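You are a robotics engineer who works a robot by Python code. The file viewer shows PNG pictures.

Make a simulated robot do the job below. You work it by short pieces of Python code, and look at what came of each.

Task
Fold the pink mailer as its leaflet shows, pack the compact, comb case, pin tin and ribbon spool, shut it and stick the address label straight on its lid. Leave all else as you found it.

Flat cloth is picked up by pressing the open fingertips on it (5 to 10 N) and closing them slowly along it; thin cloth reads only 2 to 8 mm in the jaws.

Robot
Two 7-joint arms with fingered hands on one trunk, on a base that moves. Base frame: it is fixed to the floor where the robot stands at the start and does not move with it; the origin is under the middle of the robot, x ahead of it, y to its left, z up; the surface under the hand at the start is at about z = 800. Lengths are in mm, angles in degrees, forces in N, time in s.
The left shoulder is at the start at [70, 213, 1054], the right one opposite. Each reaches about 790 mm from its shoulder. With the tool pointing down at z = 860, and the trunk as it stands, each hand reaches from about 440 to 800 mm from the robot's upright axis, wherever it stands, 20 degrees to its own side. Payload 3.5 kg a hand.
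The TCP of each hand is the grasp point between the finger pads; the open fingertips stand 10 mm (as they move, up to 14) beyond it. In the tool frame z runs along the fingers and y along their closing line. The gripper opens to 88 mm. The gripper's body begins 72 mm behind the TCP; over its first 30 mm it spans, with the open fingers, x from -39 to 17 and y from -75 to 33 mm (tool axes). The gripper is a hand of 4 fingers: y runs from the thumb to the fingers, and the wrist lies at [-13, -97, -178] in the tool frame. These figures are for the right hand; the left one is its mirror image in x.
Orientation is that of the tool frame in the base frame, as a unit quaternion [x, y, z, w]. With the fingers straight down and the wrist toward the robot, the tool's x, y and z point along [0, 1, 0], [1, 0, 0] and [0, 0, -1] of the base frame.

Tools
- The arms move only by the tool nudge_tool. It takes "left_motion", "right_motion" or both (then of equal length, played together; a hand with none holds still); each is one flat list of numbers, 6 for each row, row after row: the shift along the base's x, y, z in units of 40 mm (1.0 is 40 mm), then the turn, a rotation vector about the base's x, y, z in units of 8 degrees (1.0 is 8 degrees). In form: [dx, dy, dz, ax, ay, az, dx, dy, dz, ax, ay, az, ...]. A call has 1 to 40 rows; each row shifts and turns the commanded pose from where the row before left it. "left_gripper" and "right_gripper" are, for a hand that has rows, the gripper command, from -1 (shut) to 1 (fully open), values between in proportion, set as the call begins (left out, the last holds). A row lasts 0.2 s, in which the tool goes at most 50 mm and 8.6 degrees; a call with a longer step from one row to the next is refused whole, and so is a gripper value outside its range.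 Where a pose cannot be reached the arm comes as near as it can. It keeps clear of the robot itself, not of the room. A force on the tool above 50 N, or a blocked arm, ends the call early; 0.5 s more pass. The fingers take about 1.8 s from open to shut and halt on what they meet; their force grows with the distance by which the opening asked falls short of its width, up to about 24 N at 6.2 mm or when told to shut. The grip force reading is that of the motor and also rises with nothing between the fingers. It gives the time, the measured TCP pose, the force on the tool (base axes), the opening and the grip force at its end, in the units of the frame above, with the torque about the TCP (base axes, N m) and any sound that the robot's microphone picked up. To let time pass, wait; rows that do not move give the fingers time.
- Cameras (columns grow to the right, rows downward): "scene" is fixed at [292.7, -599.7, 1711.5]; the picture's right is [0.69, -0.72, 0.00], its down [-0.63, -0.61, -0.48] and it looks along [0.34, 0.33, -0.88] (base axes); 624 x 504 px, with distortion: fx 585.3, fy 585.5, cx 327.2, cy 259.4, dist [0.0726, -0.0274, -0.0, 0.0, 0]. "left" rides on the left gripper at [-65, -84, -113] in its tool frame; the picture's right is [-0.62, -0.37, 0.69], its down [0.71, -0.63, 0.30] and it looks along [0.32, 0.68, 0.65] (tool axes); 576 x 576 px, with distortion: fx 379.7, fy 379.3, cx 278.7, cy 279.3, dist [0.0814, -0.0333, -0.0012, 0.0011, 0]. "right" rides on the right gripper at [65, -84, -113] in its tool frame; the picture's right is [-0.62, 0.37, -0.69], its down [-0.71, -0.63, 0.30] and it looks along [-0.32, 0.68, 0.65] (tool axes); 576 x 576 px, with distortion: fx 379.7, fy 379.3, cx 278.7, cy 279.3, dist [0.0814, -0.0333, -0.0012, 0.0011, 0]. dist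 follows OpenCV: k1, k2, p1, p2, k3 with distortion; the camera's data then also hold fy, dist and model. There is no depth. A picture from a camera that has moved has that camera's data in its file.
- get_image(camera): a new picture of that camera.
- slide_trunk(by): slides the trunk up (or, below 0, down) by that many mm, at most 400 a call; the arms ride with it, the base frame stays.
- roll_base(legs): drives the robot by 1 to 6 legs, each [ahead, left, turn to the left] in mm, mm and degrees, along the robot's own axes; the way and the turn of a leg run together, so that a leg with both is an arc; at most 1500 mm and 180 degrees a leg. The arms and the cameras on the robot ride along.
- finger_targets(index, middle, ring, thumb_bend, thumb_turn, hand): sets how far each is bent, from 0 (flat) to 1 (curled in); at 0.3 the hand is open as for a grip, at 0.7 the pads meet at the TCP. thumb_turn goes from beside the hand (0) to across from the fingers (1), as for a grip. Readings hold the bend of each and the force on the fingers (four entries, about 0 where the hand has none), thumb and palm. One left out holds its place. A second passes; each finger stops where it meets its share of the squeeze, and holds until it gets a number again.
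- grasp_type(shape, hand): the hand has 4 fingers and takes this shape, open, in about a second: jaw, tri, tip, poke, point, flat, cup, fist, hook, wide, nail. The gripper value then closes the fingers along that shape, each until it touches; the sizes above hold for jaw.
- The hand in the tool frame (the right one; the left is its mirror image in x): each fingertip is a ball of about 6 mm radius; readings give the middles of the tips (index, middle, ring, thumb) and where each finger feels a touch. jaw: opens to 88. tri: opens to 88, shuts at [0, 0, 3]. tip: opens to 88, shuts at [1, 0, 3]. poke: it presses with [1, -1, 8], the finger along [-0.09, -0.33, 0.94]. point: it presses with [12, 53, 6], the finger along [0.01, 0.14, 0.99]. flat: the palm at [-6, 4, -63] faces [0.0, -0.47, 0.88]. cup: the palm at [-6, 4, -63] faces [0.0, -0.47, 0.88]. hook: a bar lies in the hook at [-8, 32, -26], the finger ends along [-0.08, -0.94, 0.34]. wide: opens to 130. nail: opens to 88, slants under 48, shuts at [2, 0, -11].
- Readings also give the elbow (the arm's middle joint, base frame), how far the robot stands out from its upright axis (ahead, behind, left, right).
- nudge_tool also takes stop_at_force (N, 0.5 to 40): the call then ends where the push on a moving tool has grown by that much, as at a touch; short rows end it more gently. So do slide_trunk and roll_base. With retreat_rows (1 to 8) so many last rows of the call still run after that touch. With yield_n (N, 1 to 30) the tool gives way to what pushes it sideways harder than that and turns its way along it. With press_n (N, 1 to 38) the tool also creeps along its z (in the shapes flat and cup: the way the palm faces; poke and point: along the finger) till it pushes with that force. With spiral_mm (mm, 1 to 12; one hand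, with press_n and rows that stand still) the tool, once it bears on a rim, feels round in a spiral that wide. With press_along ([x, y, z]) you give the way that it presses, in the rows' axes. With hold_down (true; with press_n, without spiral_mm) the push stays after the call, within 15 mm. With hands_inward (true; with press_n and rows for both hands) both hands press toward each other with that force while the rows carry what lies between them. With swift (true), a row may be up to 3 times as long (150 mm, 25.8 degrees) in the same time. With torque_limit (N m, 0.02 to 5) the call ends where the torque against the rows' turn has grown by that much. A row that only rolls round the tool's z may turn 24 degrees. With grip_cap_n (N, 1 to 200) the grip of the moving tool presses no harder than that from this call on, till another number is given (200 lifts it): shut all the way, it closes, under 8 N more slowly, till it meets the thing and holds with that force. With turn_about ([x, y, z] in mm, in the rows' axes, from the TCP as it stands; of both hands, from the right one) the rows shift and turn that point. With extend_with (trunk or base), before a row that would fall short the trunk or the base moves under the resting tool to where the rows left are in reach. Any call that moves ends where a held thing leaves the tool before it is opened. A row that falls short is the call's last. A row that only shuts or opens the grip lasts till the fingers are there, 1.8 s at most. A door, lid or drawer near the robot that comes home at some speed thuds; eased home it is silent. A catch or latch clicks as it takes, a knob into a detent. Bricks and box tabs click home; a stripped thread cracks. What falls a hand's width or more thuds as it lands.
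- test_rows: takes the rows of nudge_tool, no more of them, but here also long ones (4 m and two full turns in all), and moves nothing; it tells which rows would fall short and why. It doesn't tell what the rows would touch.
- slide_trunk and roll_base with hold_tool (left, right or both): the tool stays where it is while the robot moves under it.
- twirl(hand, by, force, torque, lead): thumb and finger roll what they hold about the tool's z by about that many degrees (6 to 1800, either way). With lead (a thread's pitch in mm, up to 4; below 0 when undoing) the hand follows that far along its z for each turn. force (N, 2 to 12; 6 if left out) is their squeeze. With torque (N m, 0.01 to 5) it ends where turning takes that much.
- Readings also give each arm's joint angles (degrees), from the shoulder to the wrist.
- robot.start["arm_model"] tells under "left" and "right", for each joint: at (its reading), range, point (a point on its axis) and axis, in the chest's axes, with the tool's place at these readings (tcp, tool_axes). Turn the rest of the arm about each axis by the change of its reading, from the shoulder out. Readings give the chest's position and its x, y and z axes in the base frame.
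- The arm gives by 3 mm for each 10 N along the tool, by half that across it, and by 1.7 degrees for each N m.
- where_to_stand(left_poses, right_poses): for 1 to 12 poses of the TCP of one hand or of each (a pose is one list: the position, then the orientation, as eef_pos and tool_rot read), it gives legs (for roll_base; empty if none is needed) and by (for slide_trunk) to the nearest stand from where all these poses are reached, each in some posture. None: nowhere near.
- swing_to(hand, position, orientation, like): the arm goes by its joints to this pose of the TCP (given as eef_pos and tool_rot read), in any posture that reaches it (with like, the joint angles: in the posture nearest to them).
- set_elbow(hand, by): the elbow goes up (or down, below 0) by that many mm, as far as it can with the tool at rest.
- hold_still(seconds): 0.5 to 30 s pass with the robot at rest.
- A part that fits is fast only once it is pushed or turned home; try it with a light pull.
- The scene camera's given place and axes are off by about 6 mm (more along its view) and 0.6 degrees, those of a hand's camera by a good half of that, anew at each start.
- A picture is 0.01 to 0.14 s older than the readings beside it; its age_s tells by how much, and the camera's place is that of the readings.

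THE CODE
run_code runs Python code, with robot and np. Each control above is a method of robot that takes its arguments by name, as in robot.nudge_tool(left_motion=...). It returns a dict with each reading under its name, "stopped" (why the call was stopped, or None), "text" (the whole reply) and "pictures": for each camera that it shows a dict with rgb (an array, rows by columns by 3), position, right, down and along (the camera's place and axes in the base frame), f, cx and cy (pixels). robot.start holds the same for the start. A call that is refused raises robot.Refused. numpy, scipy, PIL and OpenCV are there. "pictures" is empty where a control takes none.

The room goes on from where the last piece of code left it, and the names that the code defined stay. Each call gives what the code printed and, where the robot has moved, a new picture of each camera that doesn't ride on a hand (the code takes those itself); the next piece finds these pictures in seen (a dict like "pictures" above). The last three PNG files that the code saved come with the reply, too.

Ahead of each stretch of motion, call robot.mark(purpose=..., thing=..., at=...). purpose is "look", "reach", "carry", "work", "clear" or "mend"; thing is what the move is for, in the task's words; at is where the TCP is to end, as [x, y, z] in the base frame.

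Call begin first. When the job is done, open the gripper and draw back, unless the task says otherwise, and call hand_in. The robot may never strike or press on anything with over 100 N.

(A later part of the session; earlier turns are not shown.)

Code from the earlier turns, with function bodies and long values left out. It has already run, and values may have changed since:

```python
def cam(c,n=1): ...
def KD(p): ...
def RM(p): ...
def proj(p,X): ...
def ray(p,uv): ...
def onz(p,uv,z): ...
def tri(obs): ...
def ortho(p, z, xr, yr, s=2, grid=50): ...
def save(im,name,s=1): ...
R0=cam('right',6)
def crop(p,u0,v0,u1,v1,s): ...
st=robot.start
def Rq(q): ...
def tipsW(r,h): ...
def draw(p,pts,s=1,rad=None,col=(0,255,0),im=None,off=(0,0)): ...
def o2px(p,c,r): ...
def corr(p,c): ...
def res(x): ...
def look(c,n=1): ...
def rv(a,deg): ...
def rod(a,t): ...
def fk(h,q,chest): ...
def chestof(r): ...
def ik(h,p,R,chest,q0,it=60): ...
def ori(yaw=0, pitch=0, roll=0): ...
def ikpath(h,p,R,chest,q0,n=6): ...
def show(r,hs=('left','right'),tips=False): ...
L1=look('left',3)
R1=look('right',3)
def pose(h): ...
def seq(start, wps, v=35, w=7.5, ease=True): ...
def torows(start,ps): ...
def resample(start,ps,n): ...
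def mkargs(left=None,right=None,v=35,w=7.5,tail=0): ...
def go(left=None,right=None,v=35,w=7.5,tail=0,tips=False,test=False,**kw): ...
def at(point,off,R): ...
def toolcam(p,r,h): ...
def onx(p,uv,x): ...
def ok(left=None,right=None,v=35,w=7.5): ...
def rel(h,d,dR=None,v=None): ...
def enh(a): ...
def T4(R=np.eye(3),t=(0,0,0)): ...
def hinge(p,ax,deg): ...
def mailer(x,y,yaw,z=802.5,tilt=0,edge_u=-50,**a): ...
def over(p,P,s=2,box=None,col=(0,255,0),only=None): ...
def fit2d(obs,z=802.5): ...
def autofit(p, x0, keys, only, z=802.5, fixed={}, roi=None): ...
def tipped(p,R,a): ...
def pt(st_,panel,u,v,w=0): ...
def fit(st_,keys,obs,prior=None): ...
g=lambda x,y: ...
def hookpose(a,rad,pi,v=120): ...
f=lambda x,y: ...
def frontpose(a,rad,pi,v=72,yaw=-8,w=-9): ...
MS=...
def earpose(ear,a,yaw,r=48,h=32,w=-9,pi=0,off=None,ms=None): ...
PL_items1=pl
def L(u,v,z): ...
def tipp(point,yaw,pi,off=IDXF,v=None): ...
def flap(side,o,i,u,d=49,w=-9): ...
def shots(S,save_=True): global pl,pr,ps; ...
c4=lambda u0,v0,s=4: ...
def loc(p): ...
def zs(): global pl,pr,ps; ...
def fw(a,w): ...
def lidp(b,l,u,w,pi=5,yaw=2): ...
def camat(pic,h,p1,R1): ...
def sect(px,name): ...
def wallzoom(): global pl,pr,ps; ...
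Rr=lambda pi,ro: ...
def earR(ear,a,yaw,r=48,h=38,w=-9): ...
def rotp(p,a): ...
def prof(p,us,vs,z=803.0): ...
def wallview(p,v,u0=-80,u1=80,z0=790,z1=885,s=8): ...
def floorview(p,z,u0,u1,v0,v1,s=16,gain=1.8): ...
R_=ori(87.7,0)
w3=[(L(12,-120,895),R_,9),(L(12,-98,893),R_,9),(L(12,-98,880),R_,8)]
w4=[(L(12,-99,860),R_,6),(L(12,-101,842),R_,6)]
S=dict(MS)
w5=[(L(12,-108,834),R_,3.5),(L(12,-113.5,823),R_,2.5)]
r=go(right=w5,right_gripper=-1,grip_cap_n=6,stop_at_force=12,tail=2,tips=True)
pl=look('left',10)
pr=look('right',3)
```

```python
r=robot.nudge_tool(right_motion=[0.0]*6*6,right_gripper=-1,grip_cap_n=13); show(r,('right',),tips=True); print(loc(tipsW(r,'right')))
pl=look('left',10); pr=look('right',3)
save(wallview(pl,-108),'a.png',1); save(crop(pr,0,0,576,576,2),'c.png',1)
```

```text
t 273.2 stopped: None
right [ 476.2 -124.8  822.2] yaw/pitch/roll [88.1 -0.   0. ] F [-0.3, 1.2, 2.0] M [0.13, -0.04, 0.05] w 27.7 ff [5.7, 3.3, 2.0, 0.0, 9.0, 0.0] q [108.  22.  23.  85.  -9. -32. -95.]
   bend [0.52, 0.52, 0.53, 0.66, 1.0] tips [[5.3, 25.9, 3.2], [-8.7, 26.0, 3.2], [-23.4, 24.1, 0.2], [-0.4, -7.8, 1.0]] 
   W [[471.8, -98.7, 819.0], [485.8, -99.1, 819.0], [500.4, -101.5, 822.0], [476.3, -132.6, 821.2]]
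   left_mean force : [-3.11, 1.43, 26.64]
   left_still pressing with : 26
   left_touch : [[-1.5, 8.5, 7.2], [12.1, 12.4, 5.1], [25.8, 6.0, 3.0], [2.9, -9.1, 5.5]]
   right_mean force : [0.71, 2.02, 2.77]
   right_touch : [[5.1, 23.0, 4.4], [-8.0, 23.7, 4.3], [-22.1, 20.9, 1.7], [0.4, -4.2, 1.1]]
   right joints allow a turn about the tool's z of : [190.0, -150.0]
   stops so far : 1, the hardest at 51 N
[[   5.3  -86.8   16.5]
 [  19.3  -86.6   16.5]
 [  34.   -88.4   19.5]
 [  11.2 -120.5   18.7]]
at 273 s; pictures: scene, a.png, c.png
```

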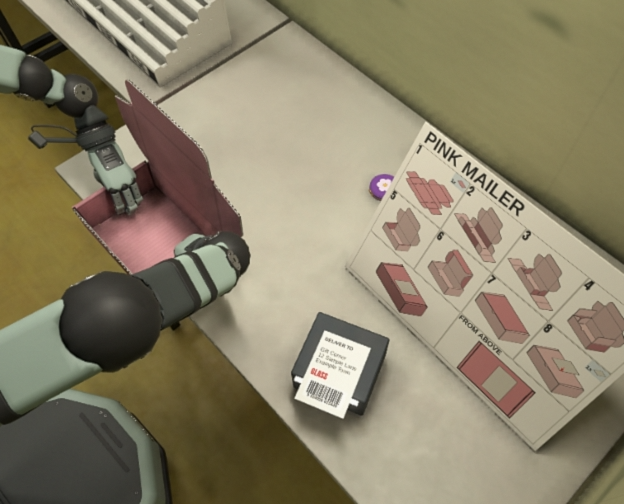

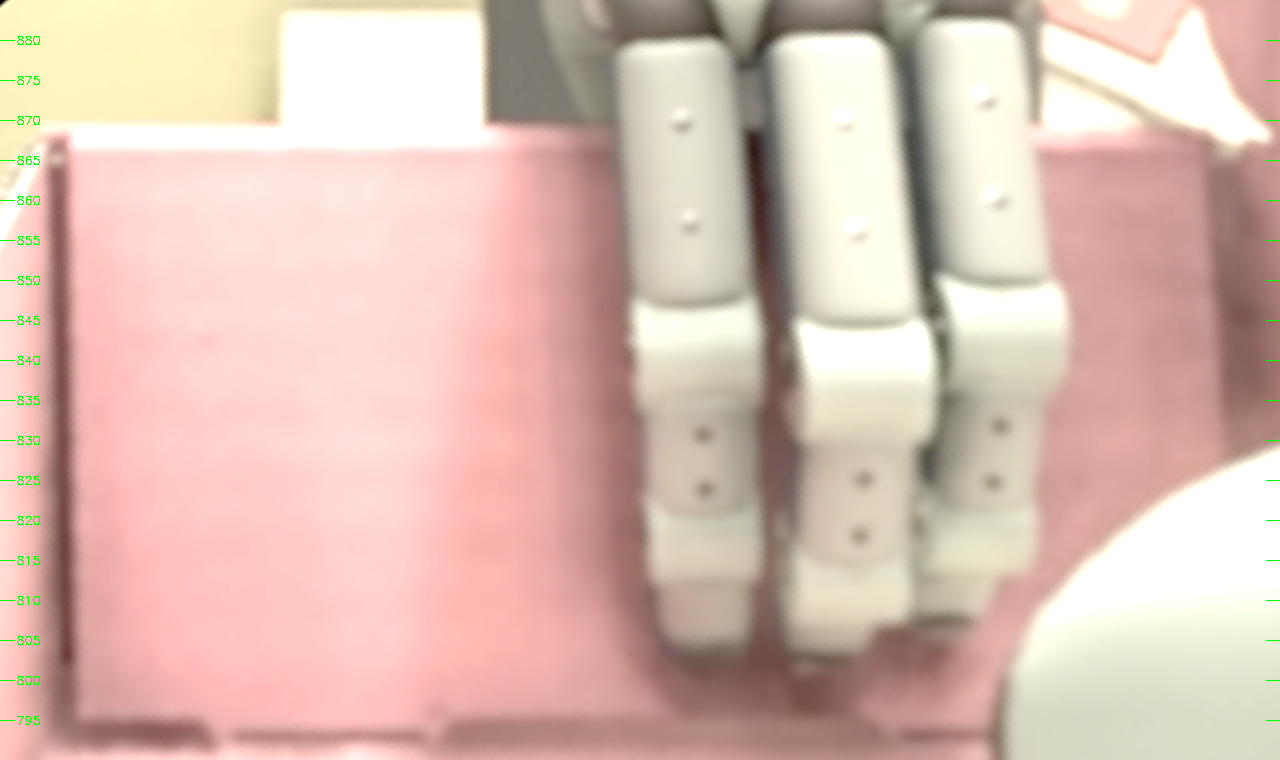

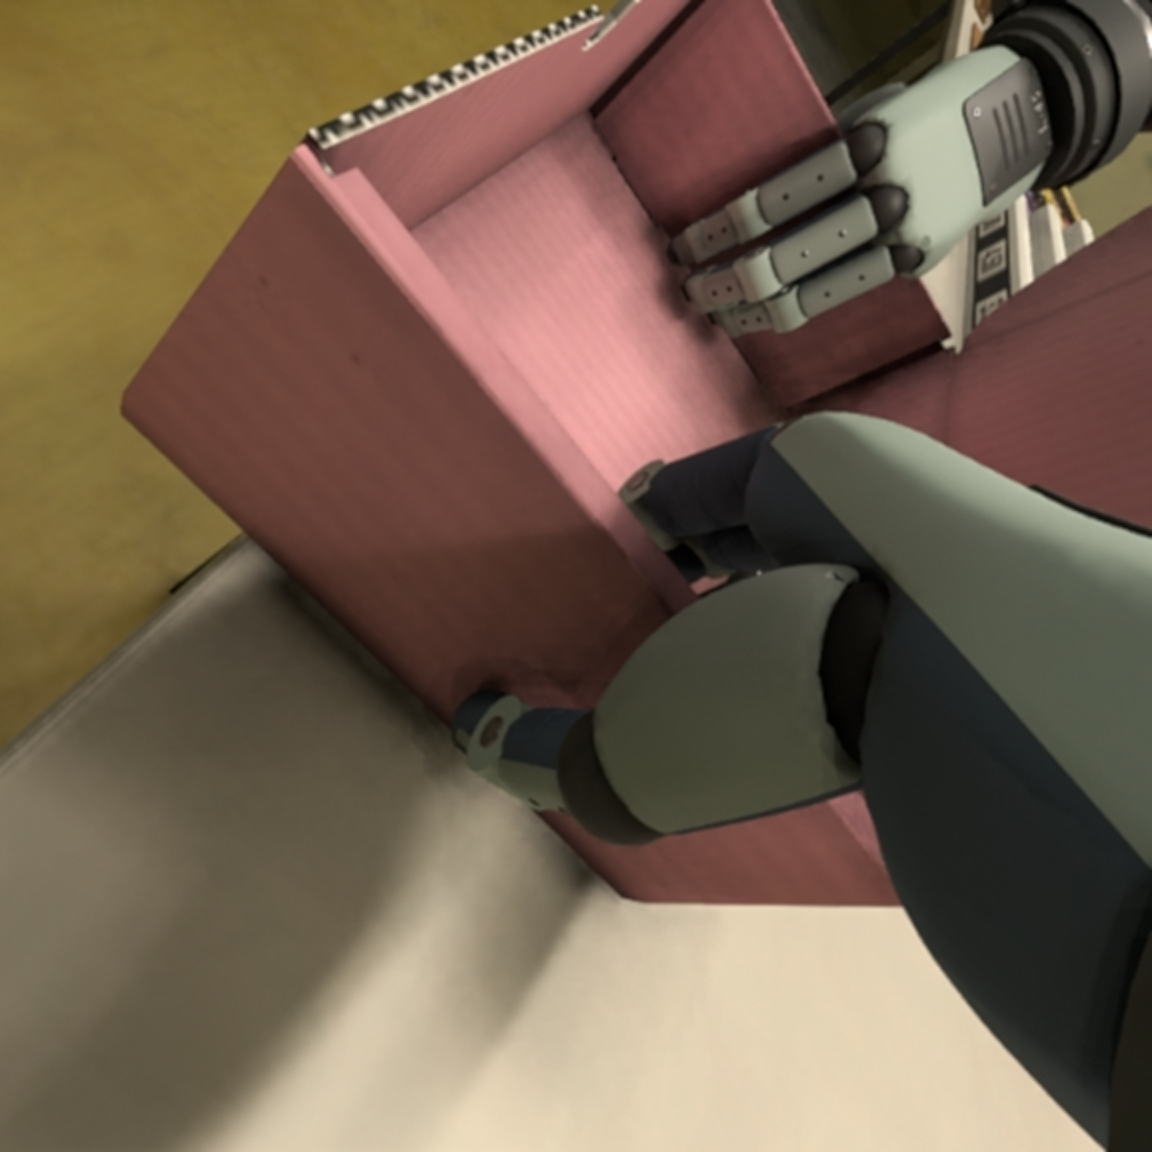

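```python
r=robot.nudge_tool(right_motion=[0,0,0.5/40,0,0,0]*4+[0.0]*6*3,right_gripper=-1,grip_cap_n=20); show(r,('right',),tips=True); print(loc(tipsW(r,'right')))
pl=look('left',10); pr=look('right',3)
save(wallview(pl,-108),'a.png',1); save(crop(pr,0,0,576,576,2),'c.png',1)
```

```text
t 275.4 stopped: None
right [ 476.2 -127.1  822.4] yaw/pitch/roll [88.1 -0.1  0.1] F [0.9, 1.0, -0.3] M [0.09, 0.0, 0.11] w 24.7 ff [7.3, 4.2, 3.3, 0.0, 13.3, 0.0] q [109.  22.  23.  85.  -9. -32. -95.]
   bend [0.54, 0.54, 0.55, 0.66, 1.0] tips [[5.2, 23.6, 2.0], [-9.3, 24.1, 3.6], [-22.0, 23.4, -0.1], [1.1, -6.8, 1.6]] 
   W [[471.8, -103.3, 820.4], [486.3, -103.3, 818.7], [499.0, -104.5, 822.4], [474.9, -133.9, 820.8]]
   left_mean force : [-3.19, 1.56, 26.76]
   left_still pressing with : 26
   left_touch : [[-2.4, 7.9, 6.9], [11.4, 12.4, 6.4], [26.5, 6.3, 3.5], [2.3, -9.7, 5.6]]
   right_mean force : [0.13, 1.78, 0.12]
   right_touch : [[5.0, 20.7, 4.3], [-8.9, 21.4, 3.5], [-21.8, 19.8, 0.7], [0.7, -1.9, 0.8]]
   right joints allow a turn about the tool's z of : [190.0, -150.0]
   stops so far : 1, the hardest at 51 N
[[   5.5  -91.4   17.9]
 [  20.   -90.8   16.2]
 [  32.7  -91.4   19.9]
 [   9.8 -121.8   18.3]]
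at 275 s; pictures: scene, a.png, c.png
```

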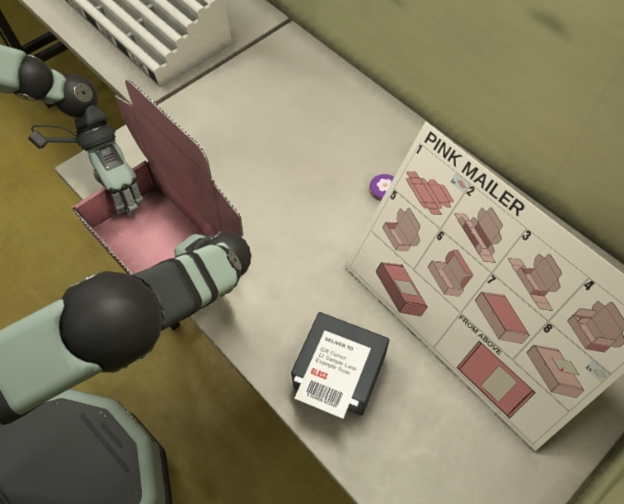

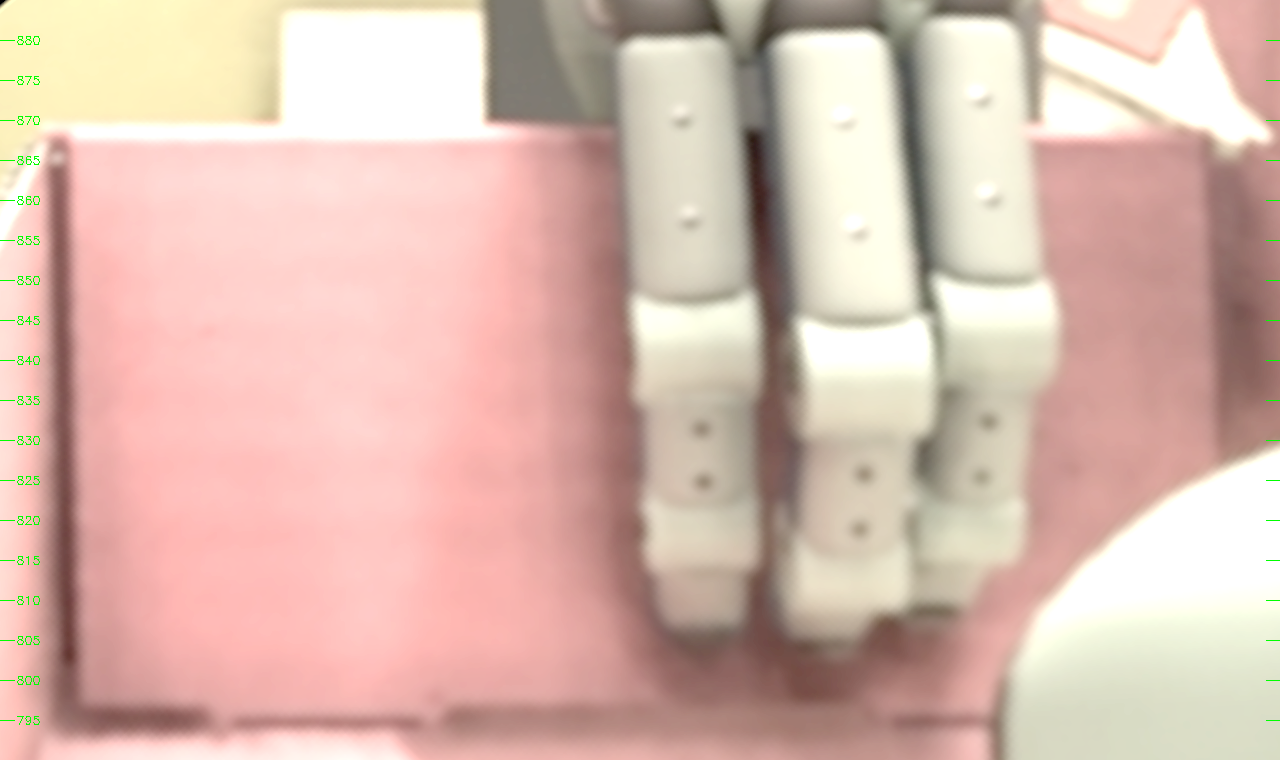

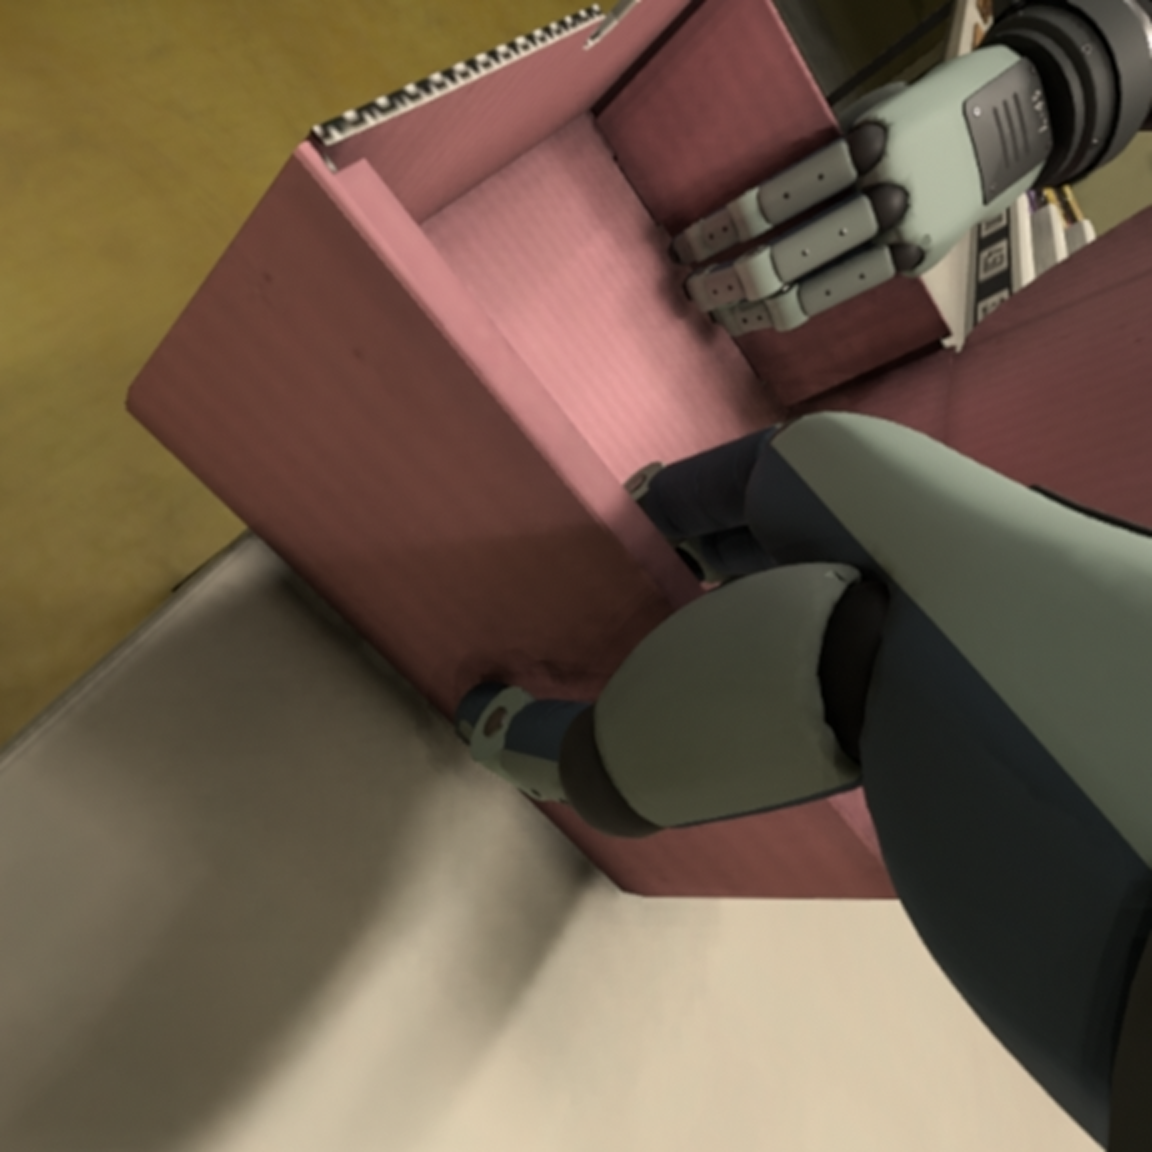

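```python
r=robot.nudge_tool(right_motion=[0,0,0.3/40,0,0,0]*3+[0.0]*6*5,right_gripper=-1,grip_cap_n=200); show(r,('right',),tips=True); print(loc(tipsW(r,'right')))
pl=look('left',10); pr=look('right',3)
save(wallview(pl,-108),'a.png',1); save(crop(pr,0,0,576,576,2),'c.png',1)
```

```text
t 277.5 stopped: None
right [ 477.2 -130.9  822.3] yaw/pitch/roll [87.6 -0.6  0.2] F [-0.7, -5.5, -0.4] M [0.0, 0.02, 0.01] w 14.5 ff [7.1, 2.1, 2.2, 0.0, 17.1, 0.0] q [109.  22.  22.  85.  -9. -32. -95.]
   bend [0.63, 0.62, 0.62, 0.74, 1.0] tips [[5.7, 15.1, 1.8], [-8.1, 16.1, 1.6], [-23.2, 16.0, -1.2], [0.5, -1.5, 1.8]] 
   W [[472.1, -115.6, 820.4], [486.0, -115.2, 820.5], [501.1, -115.9, 823.3], [476.6, -132.4, 820.5]]
   left_mean force : [-3.42, 3.08, 27.11]
   left_still pressing with : 26
   left_touch : [[-1.9, 7.3, 7.0], [12.0, 11.8, 6.8], [26.1, 5.3, 3.4], [2.0, -10.0, 6.2]]
   right_mean force : [-0.05, -4.39, 0.08]
   right_touch : [[5.3, 12.6, 2.3], [-8.7, 11.6, 2.1], [-23.8, 12.3, -0.4], [0.2, 2.3, 0.7]]
   right joints allow a turn about the tool's z of : [190.0, -150.0]
   stops so far : 1, the hardest at 51 N
[[   6.3 -103.6   17.9]
 [  20.1 -102.6   18. ]
 [  35.2 -102.7   20.8]
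 [  11.5 -120.2   18. ]]
at 278 s; pictures: scene, a.png, c.png
```

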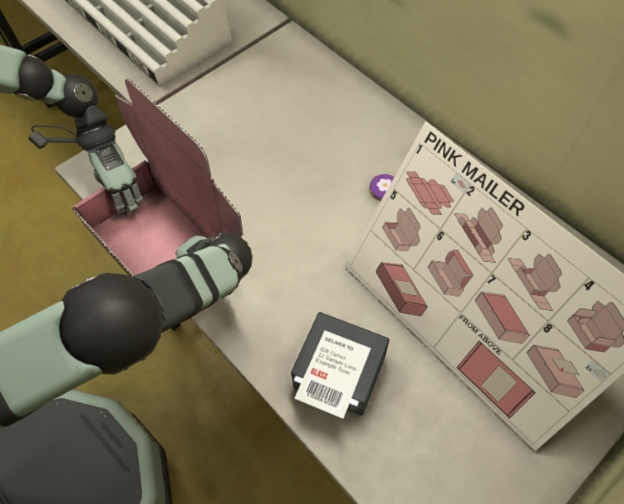

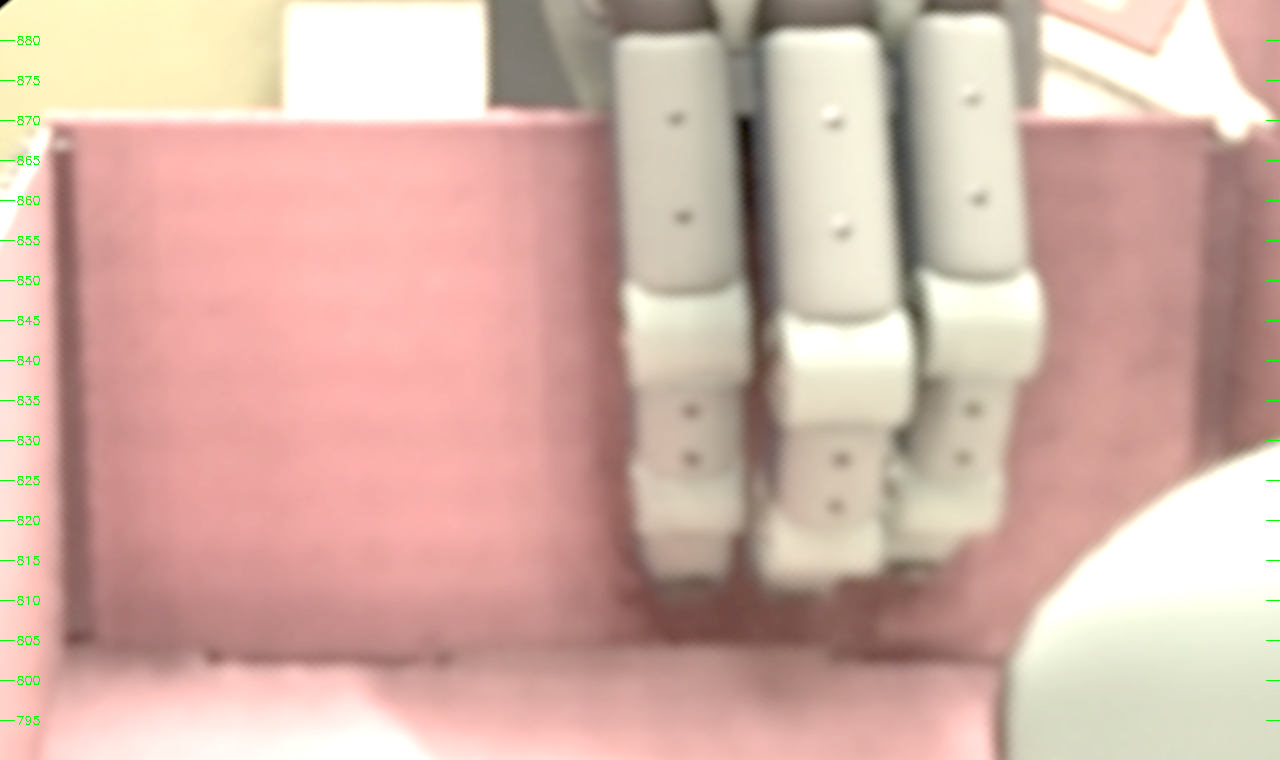

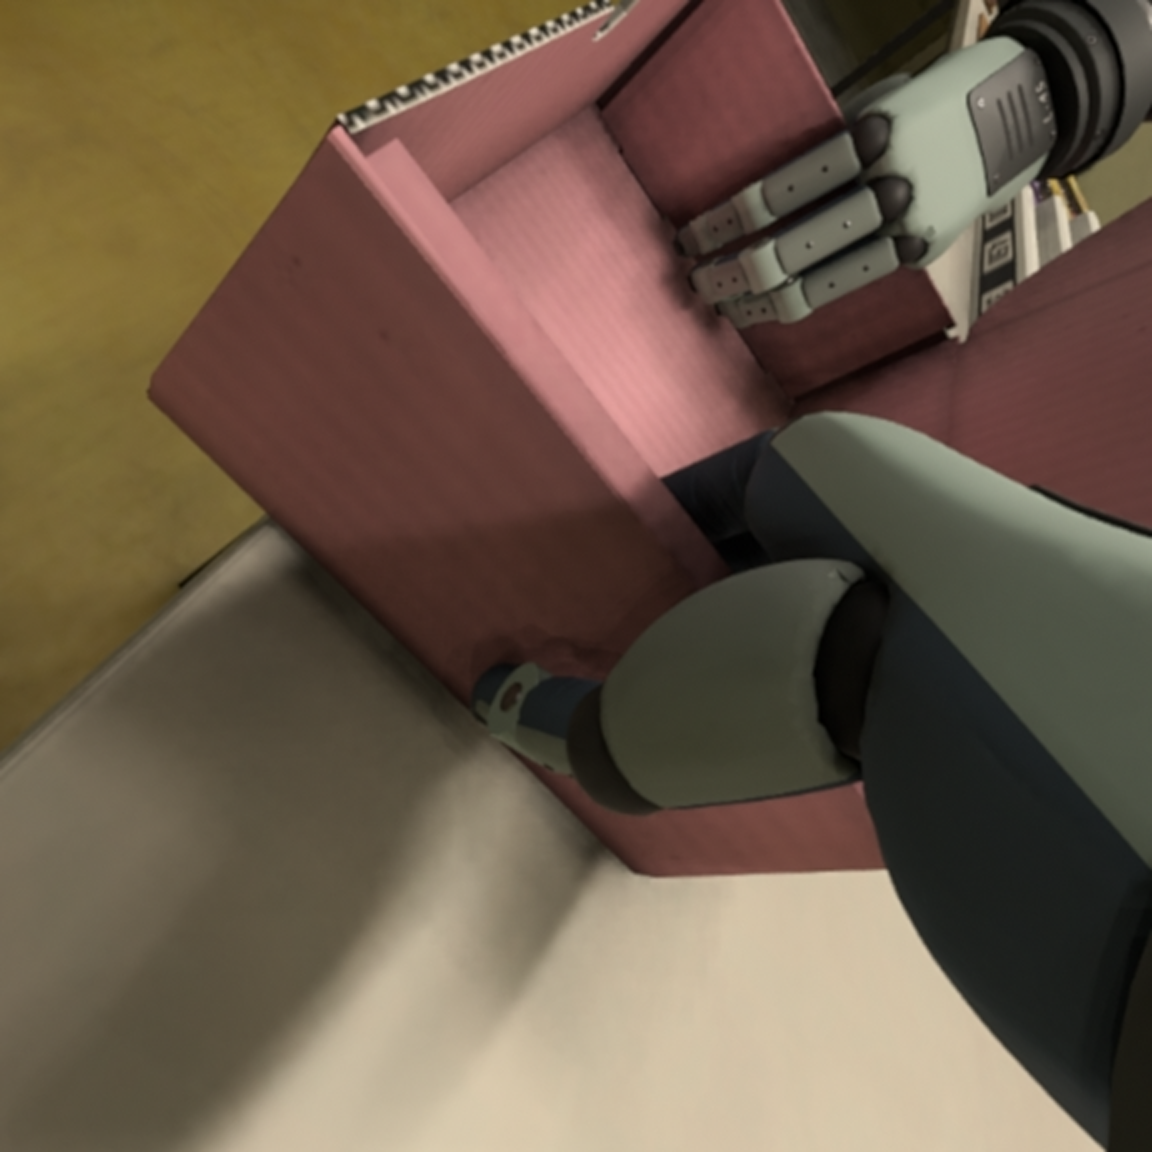

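```python
robot.mark(purpose='work',thing='pink mailer: press the right tabs into their slots',at=[477,-130,814])
r=robot.nudge_tool(right_motion=[0.0]*6*8,right_gripper=-1,grip_cap_n=12,press_n=22,press_along=[0,0,-1],hold_down=True); show(r,('right',),tips=True); print(loc(tipsW(r,'right')))
pl=look('left',10); pr=look('right',3)
save(wallview(pl,-108),'a.png',1); save(crop(pr,0,0,576,576,2),'c.png',1)
```

```text
t 279.5 stopped: None
right [ 476.7 -127.5  810.6] yaw/pitch/roll [87.8  0.6 -0.4] F [-4.2, -8.0, 23.4] M [0.23, 0.17, 0.01] w 12.9 ff [18.7, 1.0, 0.4, 0.0, 12.8, 0.0] q [106.  22.  23.  83. -10. -32. -96.]
   bend [0.65, 0.63, 0.64, 0.73, 1.0] tips [[4.4, 14.3, 0.8], [-8.1, 16.1, 1.6], [-22.9, 14.3, -0.9], [0.0, -4.2, 2.1]] 
   W [[472.9, -113.0, 809.9], [485.4, -111.7, 809.2], [500.1, -114.1, 811.8], [476.6, -131.7, 808.5]]
   left_mean force : [-1.63, 2.72, 25.54]
   left_still pressing with : 26
   left_touch : [[-2.2, 7.5, 7.4], [11.9, 11.9, 6.0], [26.5, 6.2, 3.2], [1.3, -9.5, 5.0]]
   right_mean force : [-1.87, -7.52, 12.25]
   right_still pressing with : 22
   right_touch : [[8.0, 13.2, 6.8], [-6.1, 15.2, 8.1], [-22.7, 9.4, -0.4], [-0.1, -0.5, 2.2]]
   right joints allow a turn about the tool's z of : [190.0, -150.0]
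   heard : click, click
   stops so far : 1, the hardest at 51 N
[[   6.9 -101.     7.4]
 [  19.4  -99.2    6.7]
 [  34.2 -101.     9.3]
 [  11.4 -119.5    6. ]]
at 280 s; pictures: scene, a.png, c.png
```

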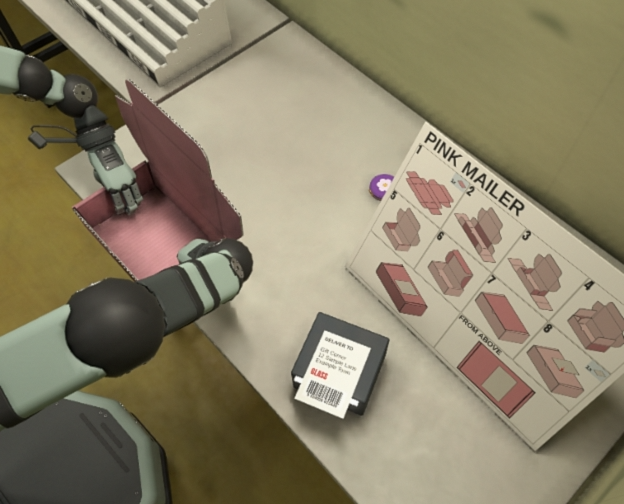

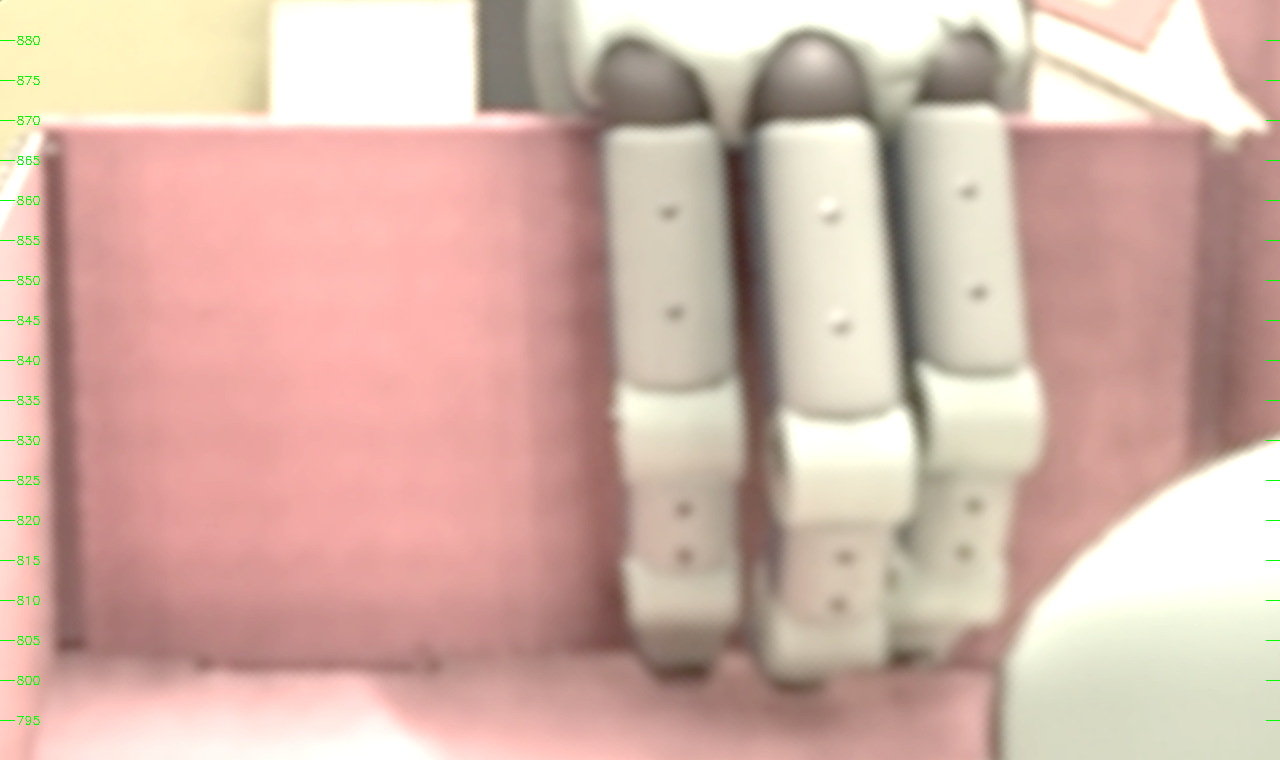

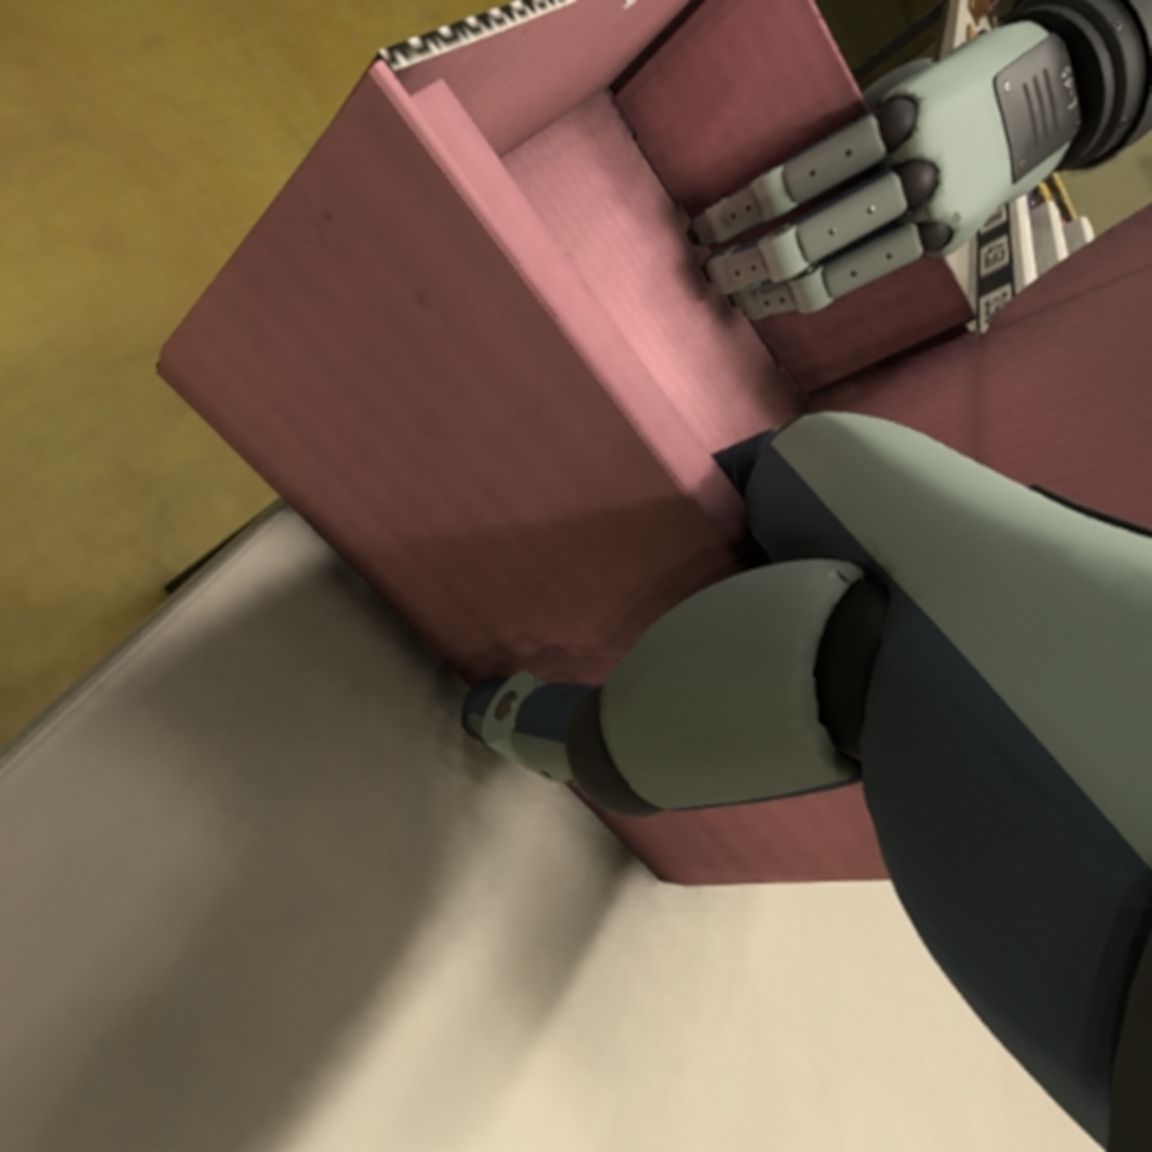

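```python
save(crop(PL_items1,0,0,576,576,2),'a.png',1)
save(crop(PL_items1,0,80,160,260,7),'b.png',1)
print(PL_items1['position'],PL_items1['along'])
ps=look('scene',10); save(crop(ps,300,90,624,470,3),'c.png',1)
```

```text
[499.92 307.89 926.38] [ 0.42 -0.63 -0.65]
at 280 s; pictures: a.png, b.png, c.png
```

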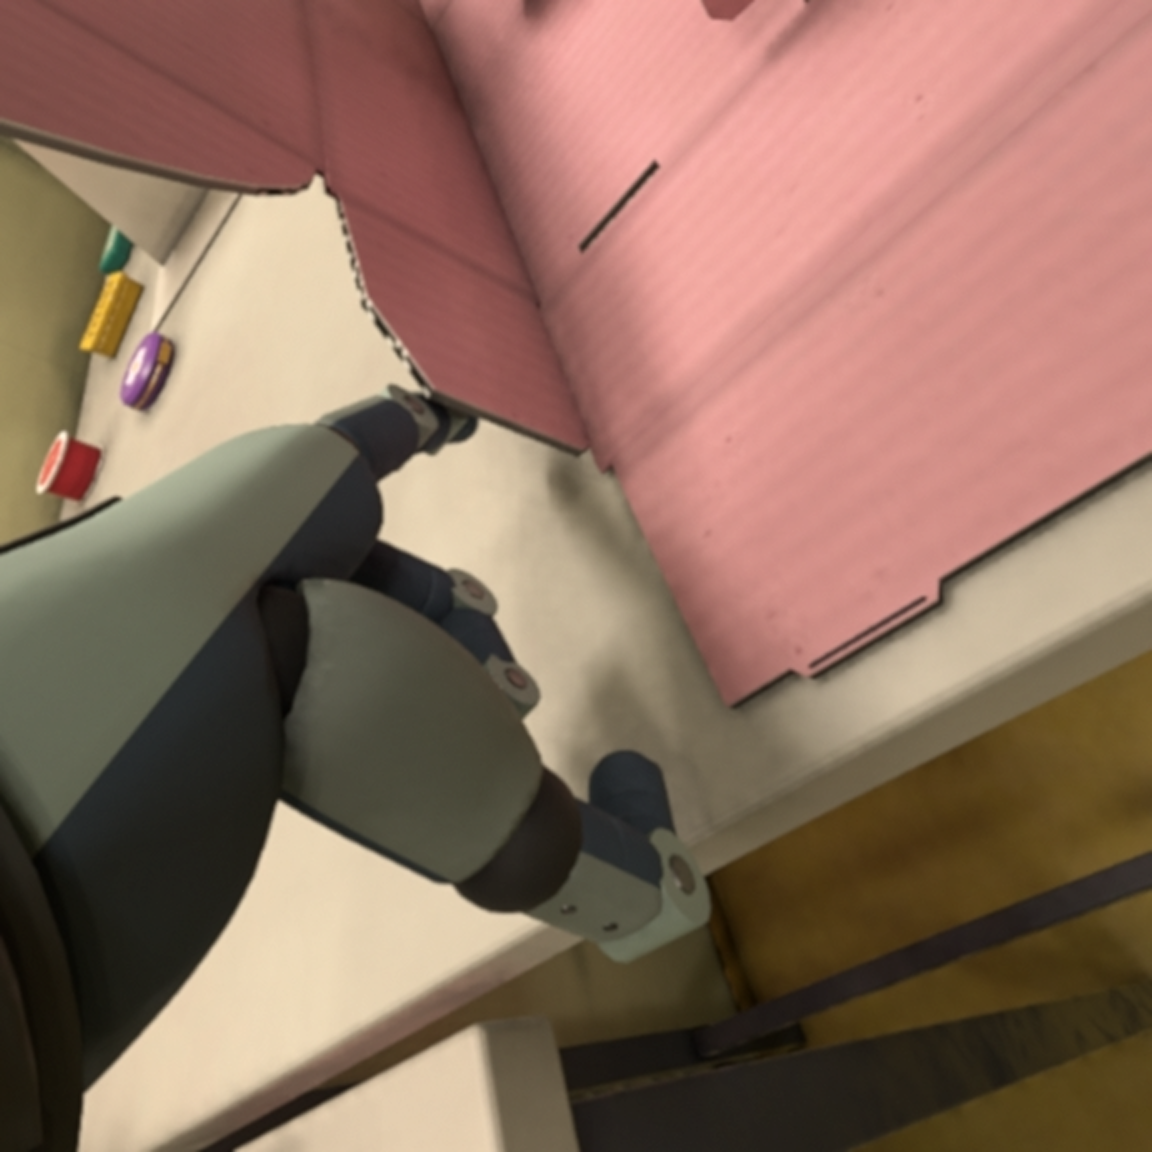

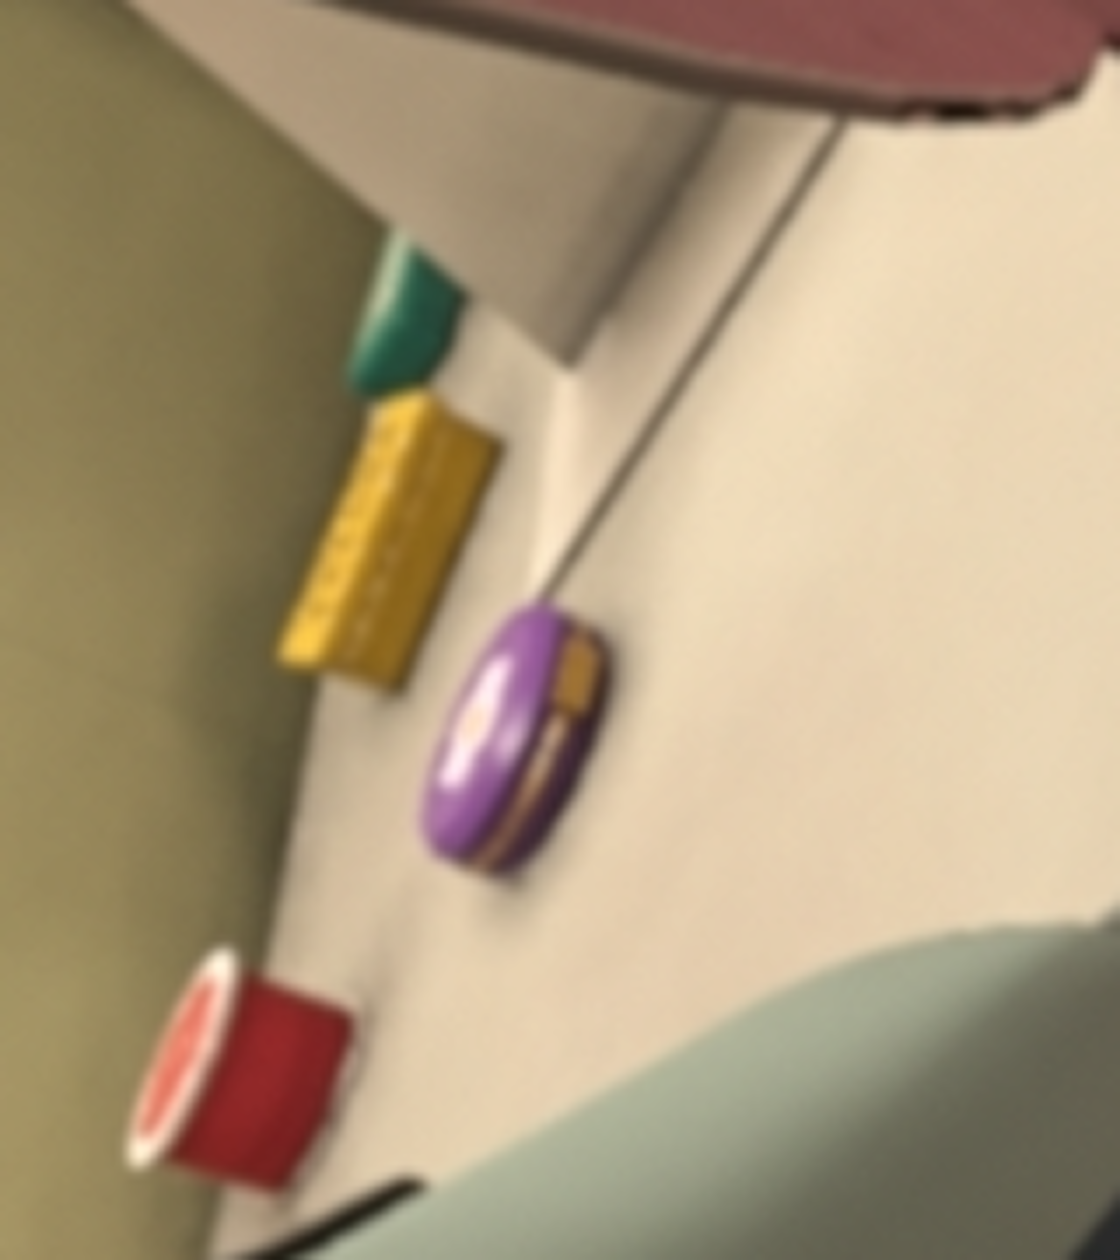

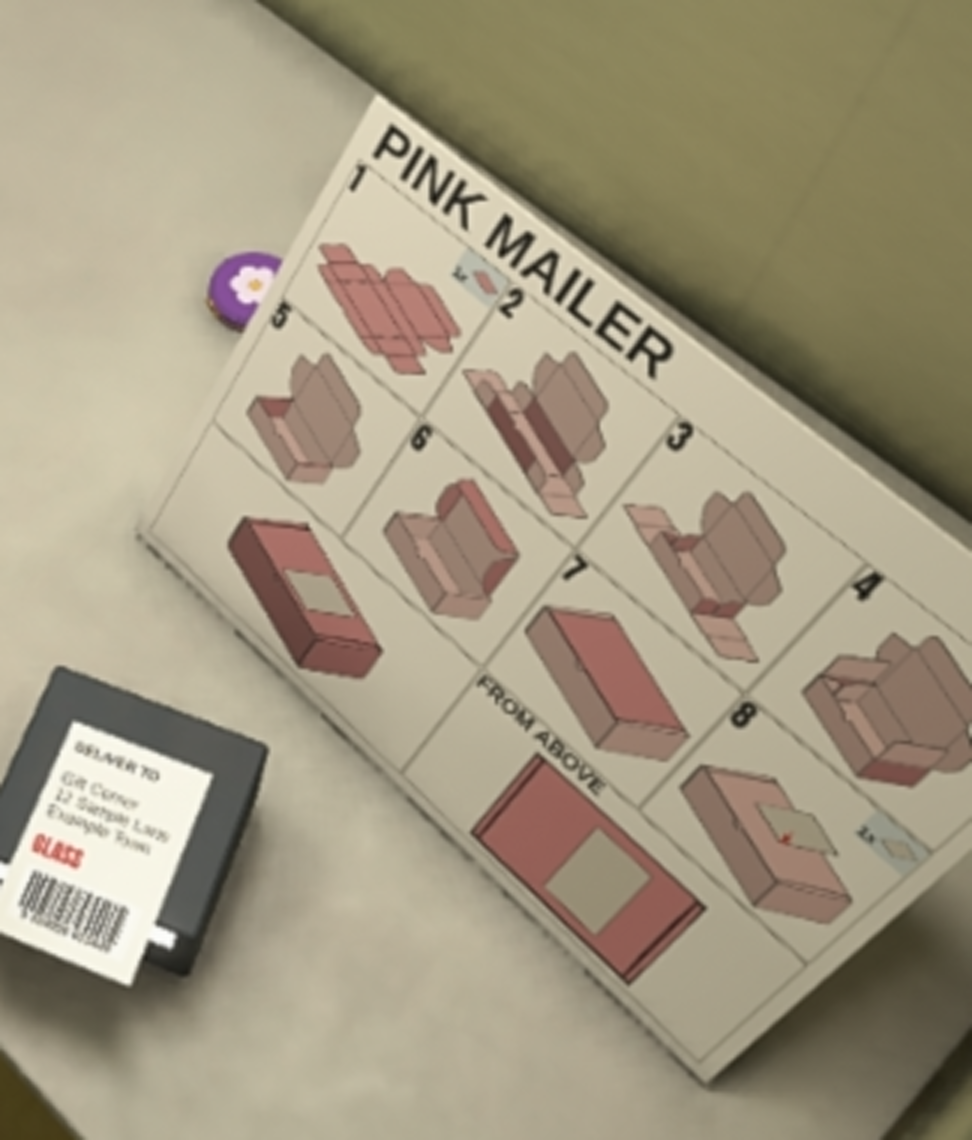

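```python
c=c4(0,80,7); p=PL_items1
for nm,px,z in [('compact bottom front',c(570,800),800),('compact top ctr',c(480,725),818),('spool bottom front',c(330,1110),800),('spool top ctr',c(183,1058),835),
 ('comb b1',c(502,443),800),('comb b2',c(400,692),800),('comb t1',c(432,395),820),('comb t2',c(325,668),820),('comb t3',c(280,658),820),('comb t4',c(380,405),820),
 ('tin b',c(465,300),800),('tin b2',c(430,385),800),('tin t',c(352,385),822),('tin t2',c(400,235),822),('stand rear right foot?',c(570,370),800),('stand line',c(548,598),800),('stand line2',c(845,120),800),('back edge',c(130,0),900),('far edge',c(315,700),800),('far edge2',c(215,1250),800)]:
    print(nm,onz(p,[px],z).round(0))
c=c4(300,90,3)
print(onz(ps,[c(140,535),c(708,1085)],800), onz(ps,[c(377,95),c(972,660)],1057), onz(ps,[c(880,1135),c(968,1030)],800))
for nm in ['S0','L0','R0','Sc','Rc','Lc','L1','R1','L2','TL','TR','L3','S3','old']:
    q=globals()[nm]; uv=proj(q,np.array([[930,-340,815.],[950,-450,815]])); print(nm,np.round(q['position']),uv.round(0).tolist())
```

```text
compact bottom front [[ 834. -197.  800.]]
compact top ctr [[ 832. -204.  818.]]
spool bottom front [[ 953. -222.  800.]]
spool top ctr [[ 922. -186.  835.]]
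comb b1 [[ 890. -420.  800.]]
comb b2 [[ 944. -377.  800.]]
comb t1 [[ 878. -404.  820.]]
comb t2 [[ 931. -352.  820.]]
comb t3 [[ 972. -411.  820.]]
comb t4 [[ 920. -463.  820.]]
tin b [[ 931. -566.  800.]]
tin b2 [[ 953. -549.  800.]]
tin t [[ 940. -504.  822.]]
tin t2 [[ 917. -554.  822.]]
stand rear right foot? [[ 849. -394.  800.]]
stand line [[ 853. -296.  800.]]
stand line2 [[ 717. -287.  800.]]
back edge [[ 831. -414.  900.]]
far edge [[1017. -466.  800.]]
far edge2 [[1021. -240.  800.]]
[[ 672.44 -288.9   800.  ]
 [ 641.82 -705.21  800.  ]] [[ 826.83 -293.33 1057.  ]
 [ 758.61 -657.89 1057.  ]] [[ 680.64 -777.67  800.  ]
 [ 755.59 -782.11  800.  ]]
S0 [ 293. -600. 1712.] [[464.0, 187.0], [520.0, 215.0]]
L0 [ 345.  166. 1032.] [[nan, nan], [nan, nan]]
R0 [ 438. -141. 1063.] [[369.0, 217.0], [409.0, 263.0]]
Sc [ 295. -604. 1718.] [[461.0, 194.0], [516.0, 221.0]]
Rc [ 440. -146. 1063.] [[368.0, 213.0], [409.0, 260.0]]
Lc [ 345.  168. 1034.] [[nan, nan], [nan, nan]]
L1 [ 541.  166. 1034.] [[nan, nan], [nan, nan]]
R1 [ 636. -147. 1063.] [[331.0, 303.0], [387.0, 353.0]]
L2 [389. 247. 929.] [[-9.0, 310.0], [-6.0, 277.0]]
TL [ -64.  -84. -114.] [[nan, nan], [nan, nan]]
TR [  61.  -85. -112.] [[nan, nan], [nan, nan]]
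L3 [338. 329. 929.] [[-12.0, 302.0], [-8.0, 273.0]]
S3 [ 295. -604. 1718.] [[461.0, 194.0], [516.0, 221.0]]
old [413. 192. 953.] [[18.0, 331.0], [19.0, 295.0]]
at 280 s; pictures: none, as the robot has not moved
```

```python
am=robot.start['arm_model']
for h in am:
    print(h); 
    d=am[h]
    print(d if not isinstance(d,dict) else '\n'.join(f'{k}: {v}' for k,v in d.items()))
print(st['chest position'],st['stands out'],st['trunk travel left (down, up)'],st['right_elbow'])
save(crop(R1,0,0,576,576,2),'a.png',1); save(crop(L1,0,0,576,576,2),'b.png',1); save(crop(R0,0,0,576,576,2),'c.png',1)
```

```text
left
at: [169.02, 4.25, -5.76, 138.18, -1.46, 6.36, -7.17]
range: [[-66.0, 170.0], [-23.0, 147.0], [-147.0, 147.0], [2.0, 144.0], [-84.0, 84.0], [-115.0, 115.0], [-172.0, 172.0]]
point: [[67.4, 145.4, 0.3], [67.4, 212.9, 0.3], [84.0, 219.5, 87.0], [150.9, 237.7, 283.7], [288.8, 243.8, 108.0], [325.9, 242.8, 45.9], [359.2, 242.8, 2.1]]
axis: [[0.0, -1.0, 0.0], [-0.9822, 0.0, 0.188], [-0.1875, -0.0741, -0.9795], [-0.1124, 0.9922, -0.0536], [0.8522, 0.124, 0.5083], [0.0993, -0.9922, 0.0755], [-0.6049, 0.0001, 0.7963]]
slides: [False, False, False, False, False, False, False]
tcp: [423.5, 230.2, -131.5]
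tool_axes: [[0.0001, 1.0, 0.0], [1.0, -0.0001, 0.0039], [0.0039, 0.0, -1.0]]
right
at: [159.57, 9.07, 6.94, 116.07, 10.8, -6.49, -5.14]
range: [[-66.0, 170.0], [-23.0, 147.0], [-147.0, 147.0], [2.0, 144.0], [-84.0, 84.0], [-115.0, 115.0], [-172.0, 172.0]]
point: [[67.4, -145.4, 0.3], [67.4, -212.9, 0.3], [97.7, -226.8, 82.3], [195.5, -255.9, 264.2], [369.7, -219.4, 129.0], [419.6, -220.2, 76.7], [452.9, -220.2, 32.9]]
axis: [[0.0, -1.0, 0.0], [0.938, 0.0, -0.3468], [0.3424, -0.1576, 0.9262], [-0.0591, 0.9803, 0.1887], [-0.7196, 0.0891, -0.6886], [-0.0715, -0.996, -0.0542], [0.605, -0.0001, -0.7963]]
slides: [False, False, False, False, False, False, False]
tcp: [517.2, -207.6, -100.8]
tool_axes: [[0.0002, 1.0, 0.0], [1.0, -0.0002, 0.0039], [0.0039, 0.0, -1.0]]
[1.6, -1.1, 1054.2] [586.0, 265.0, 288.0, 311.0] [-618.0, 222.0] [199.6, -257.7, 1318.3]
at 280 s; pictures: a.png, b.png, c.png
```

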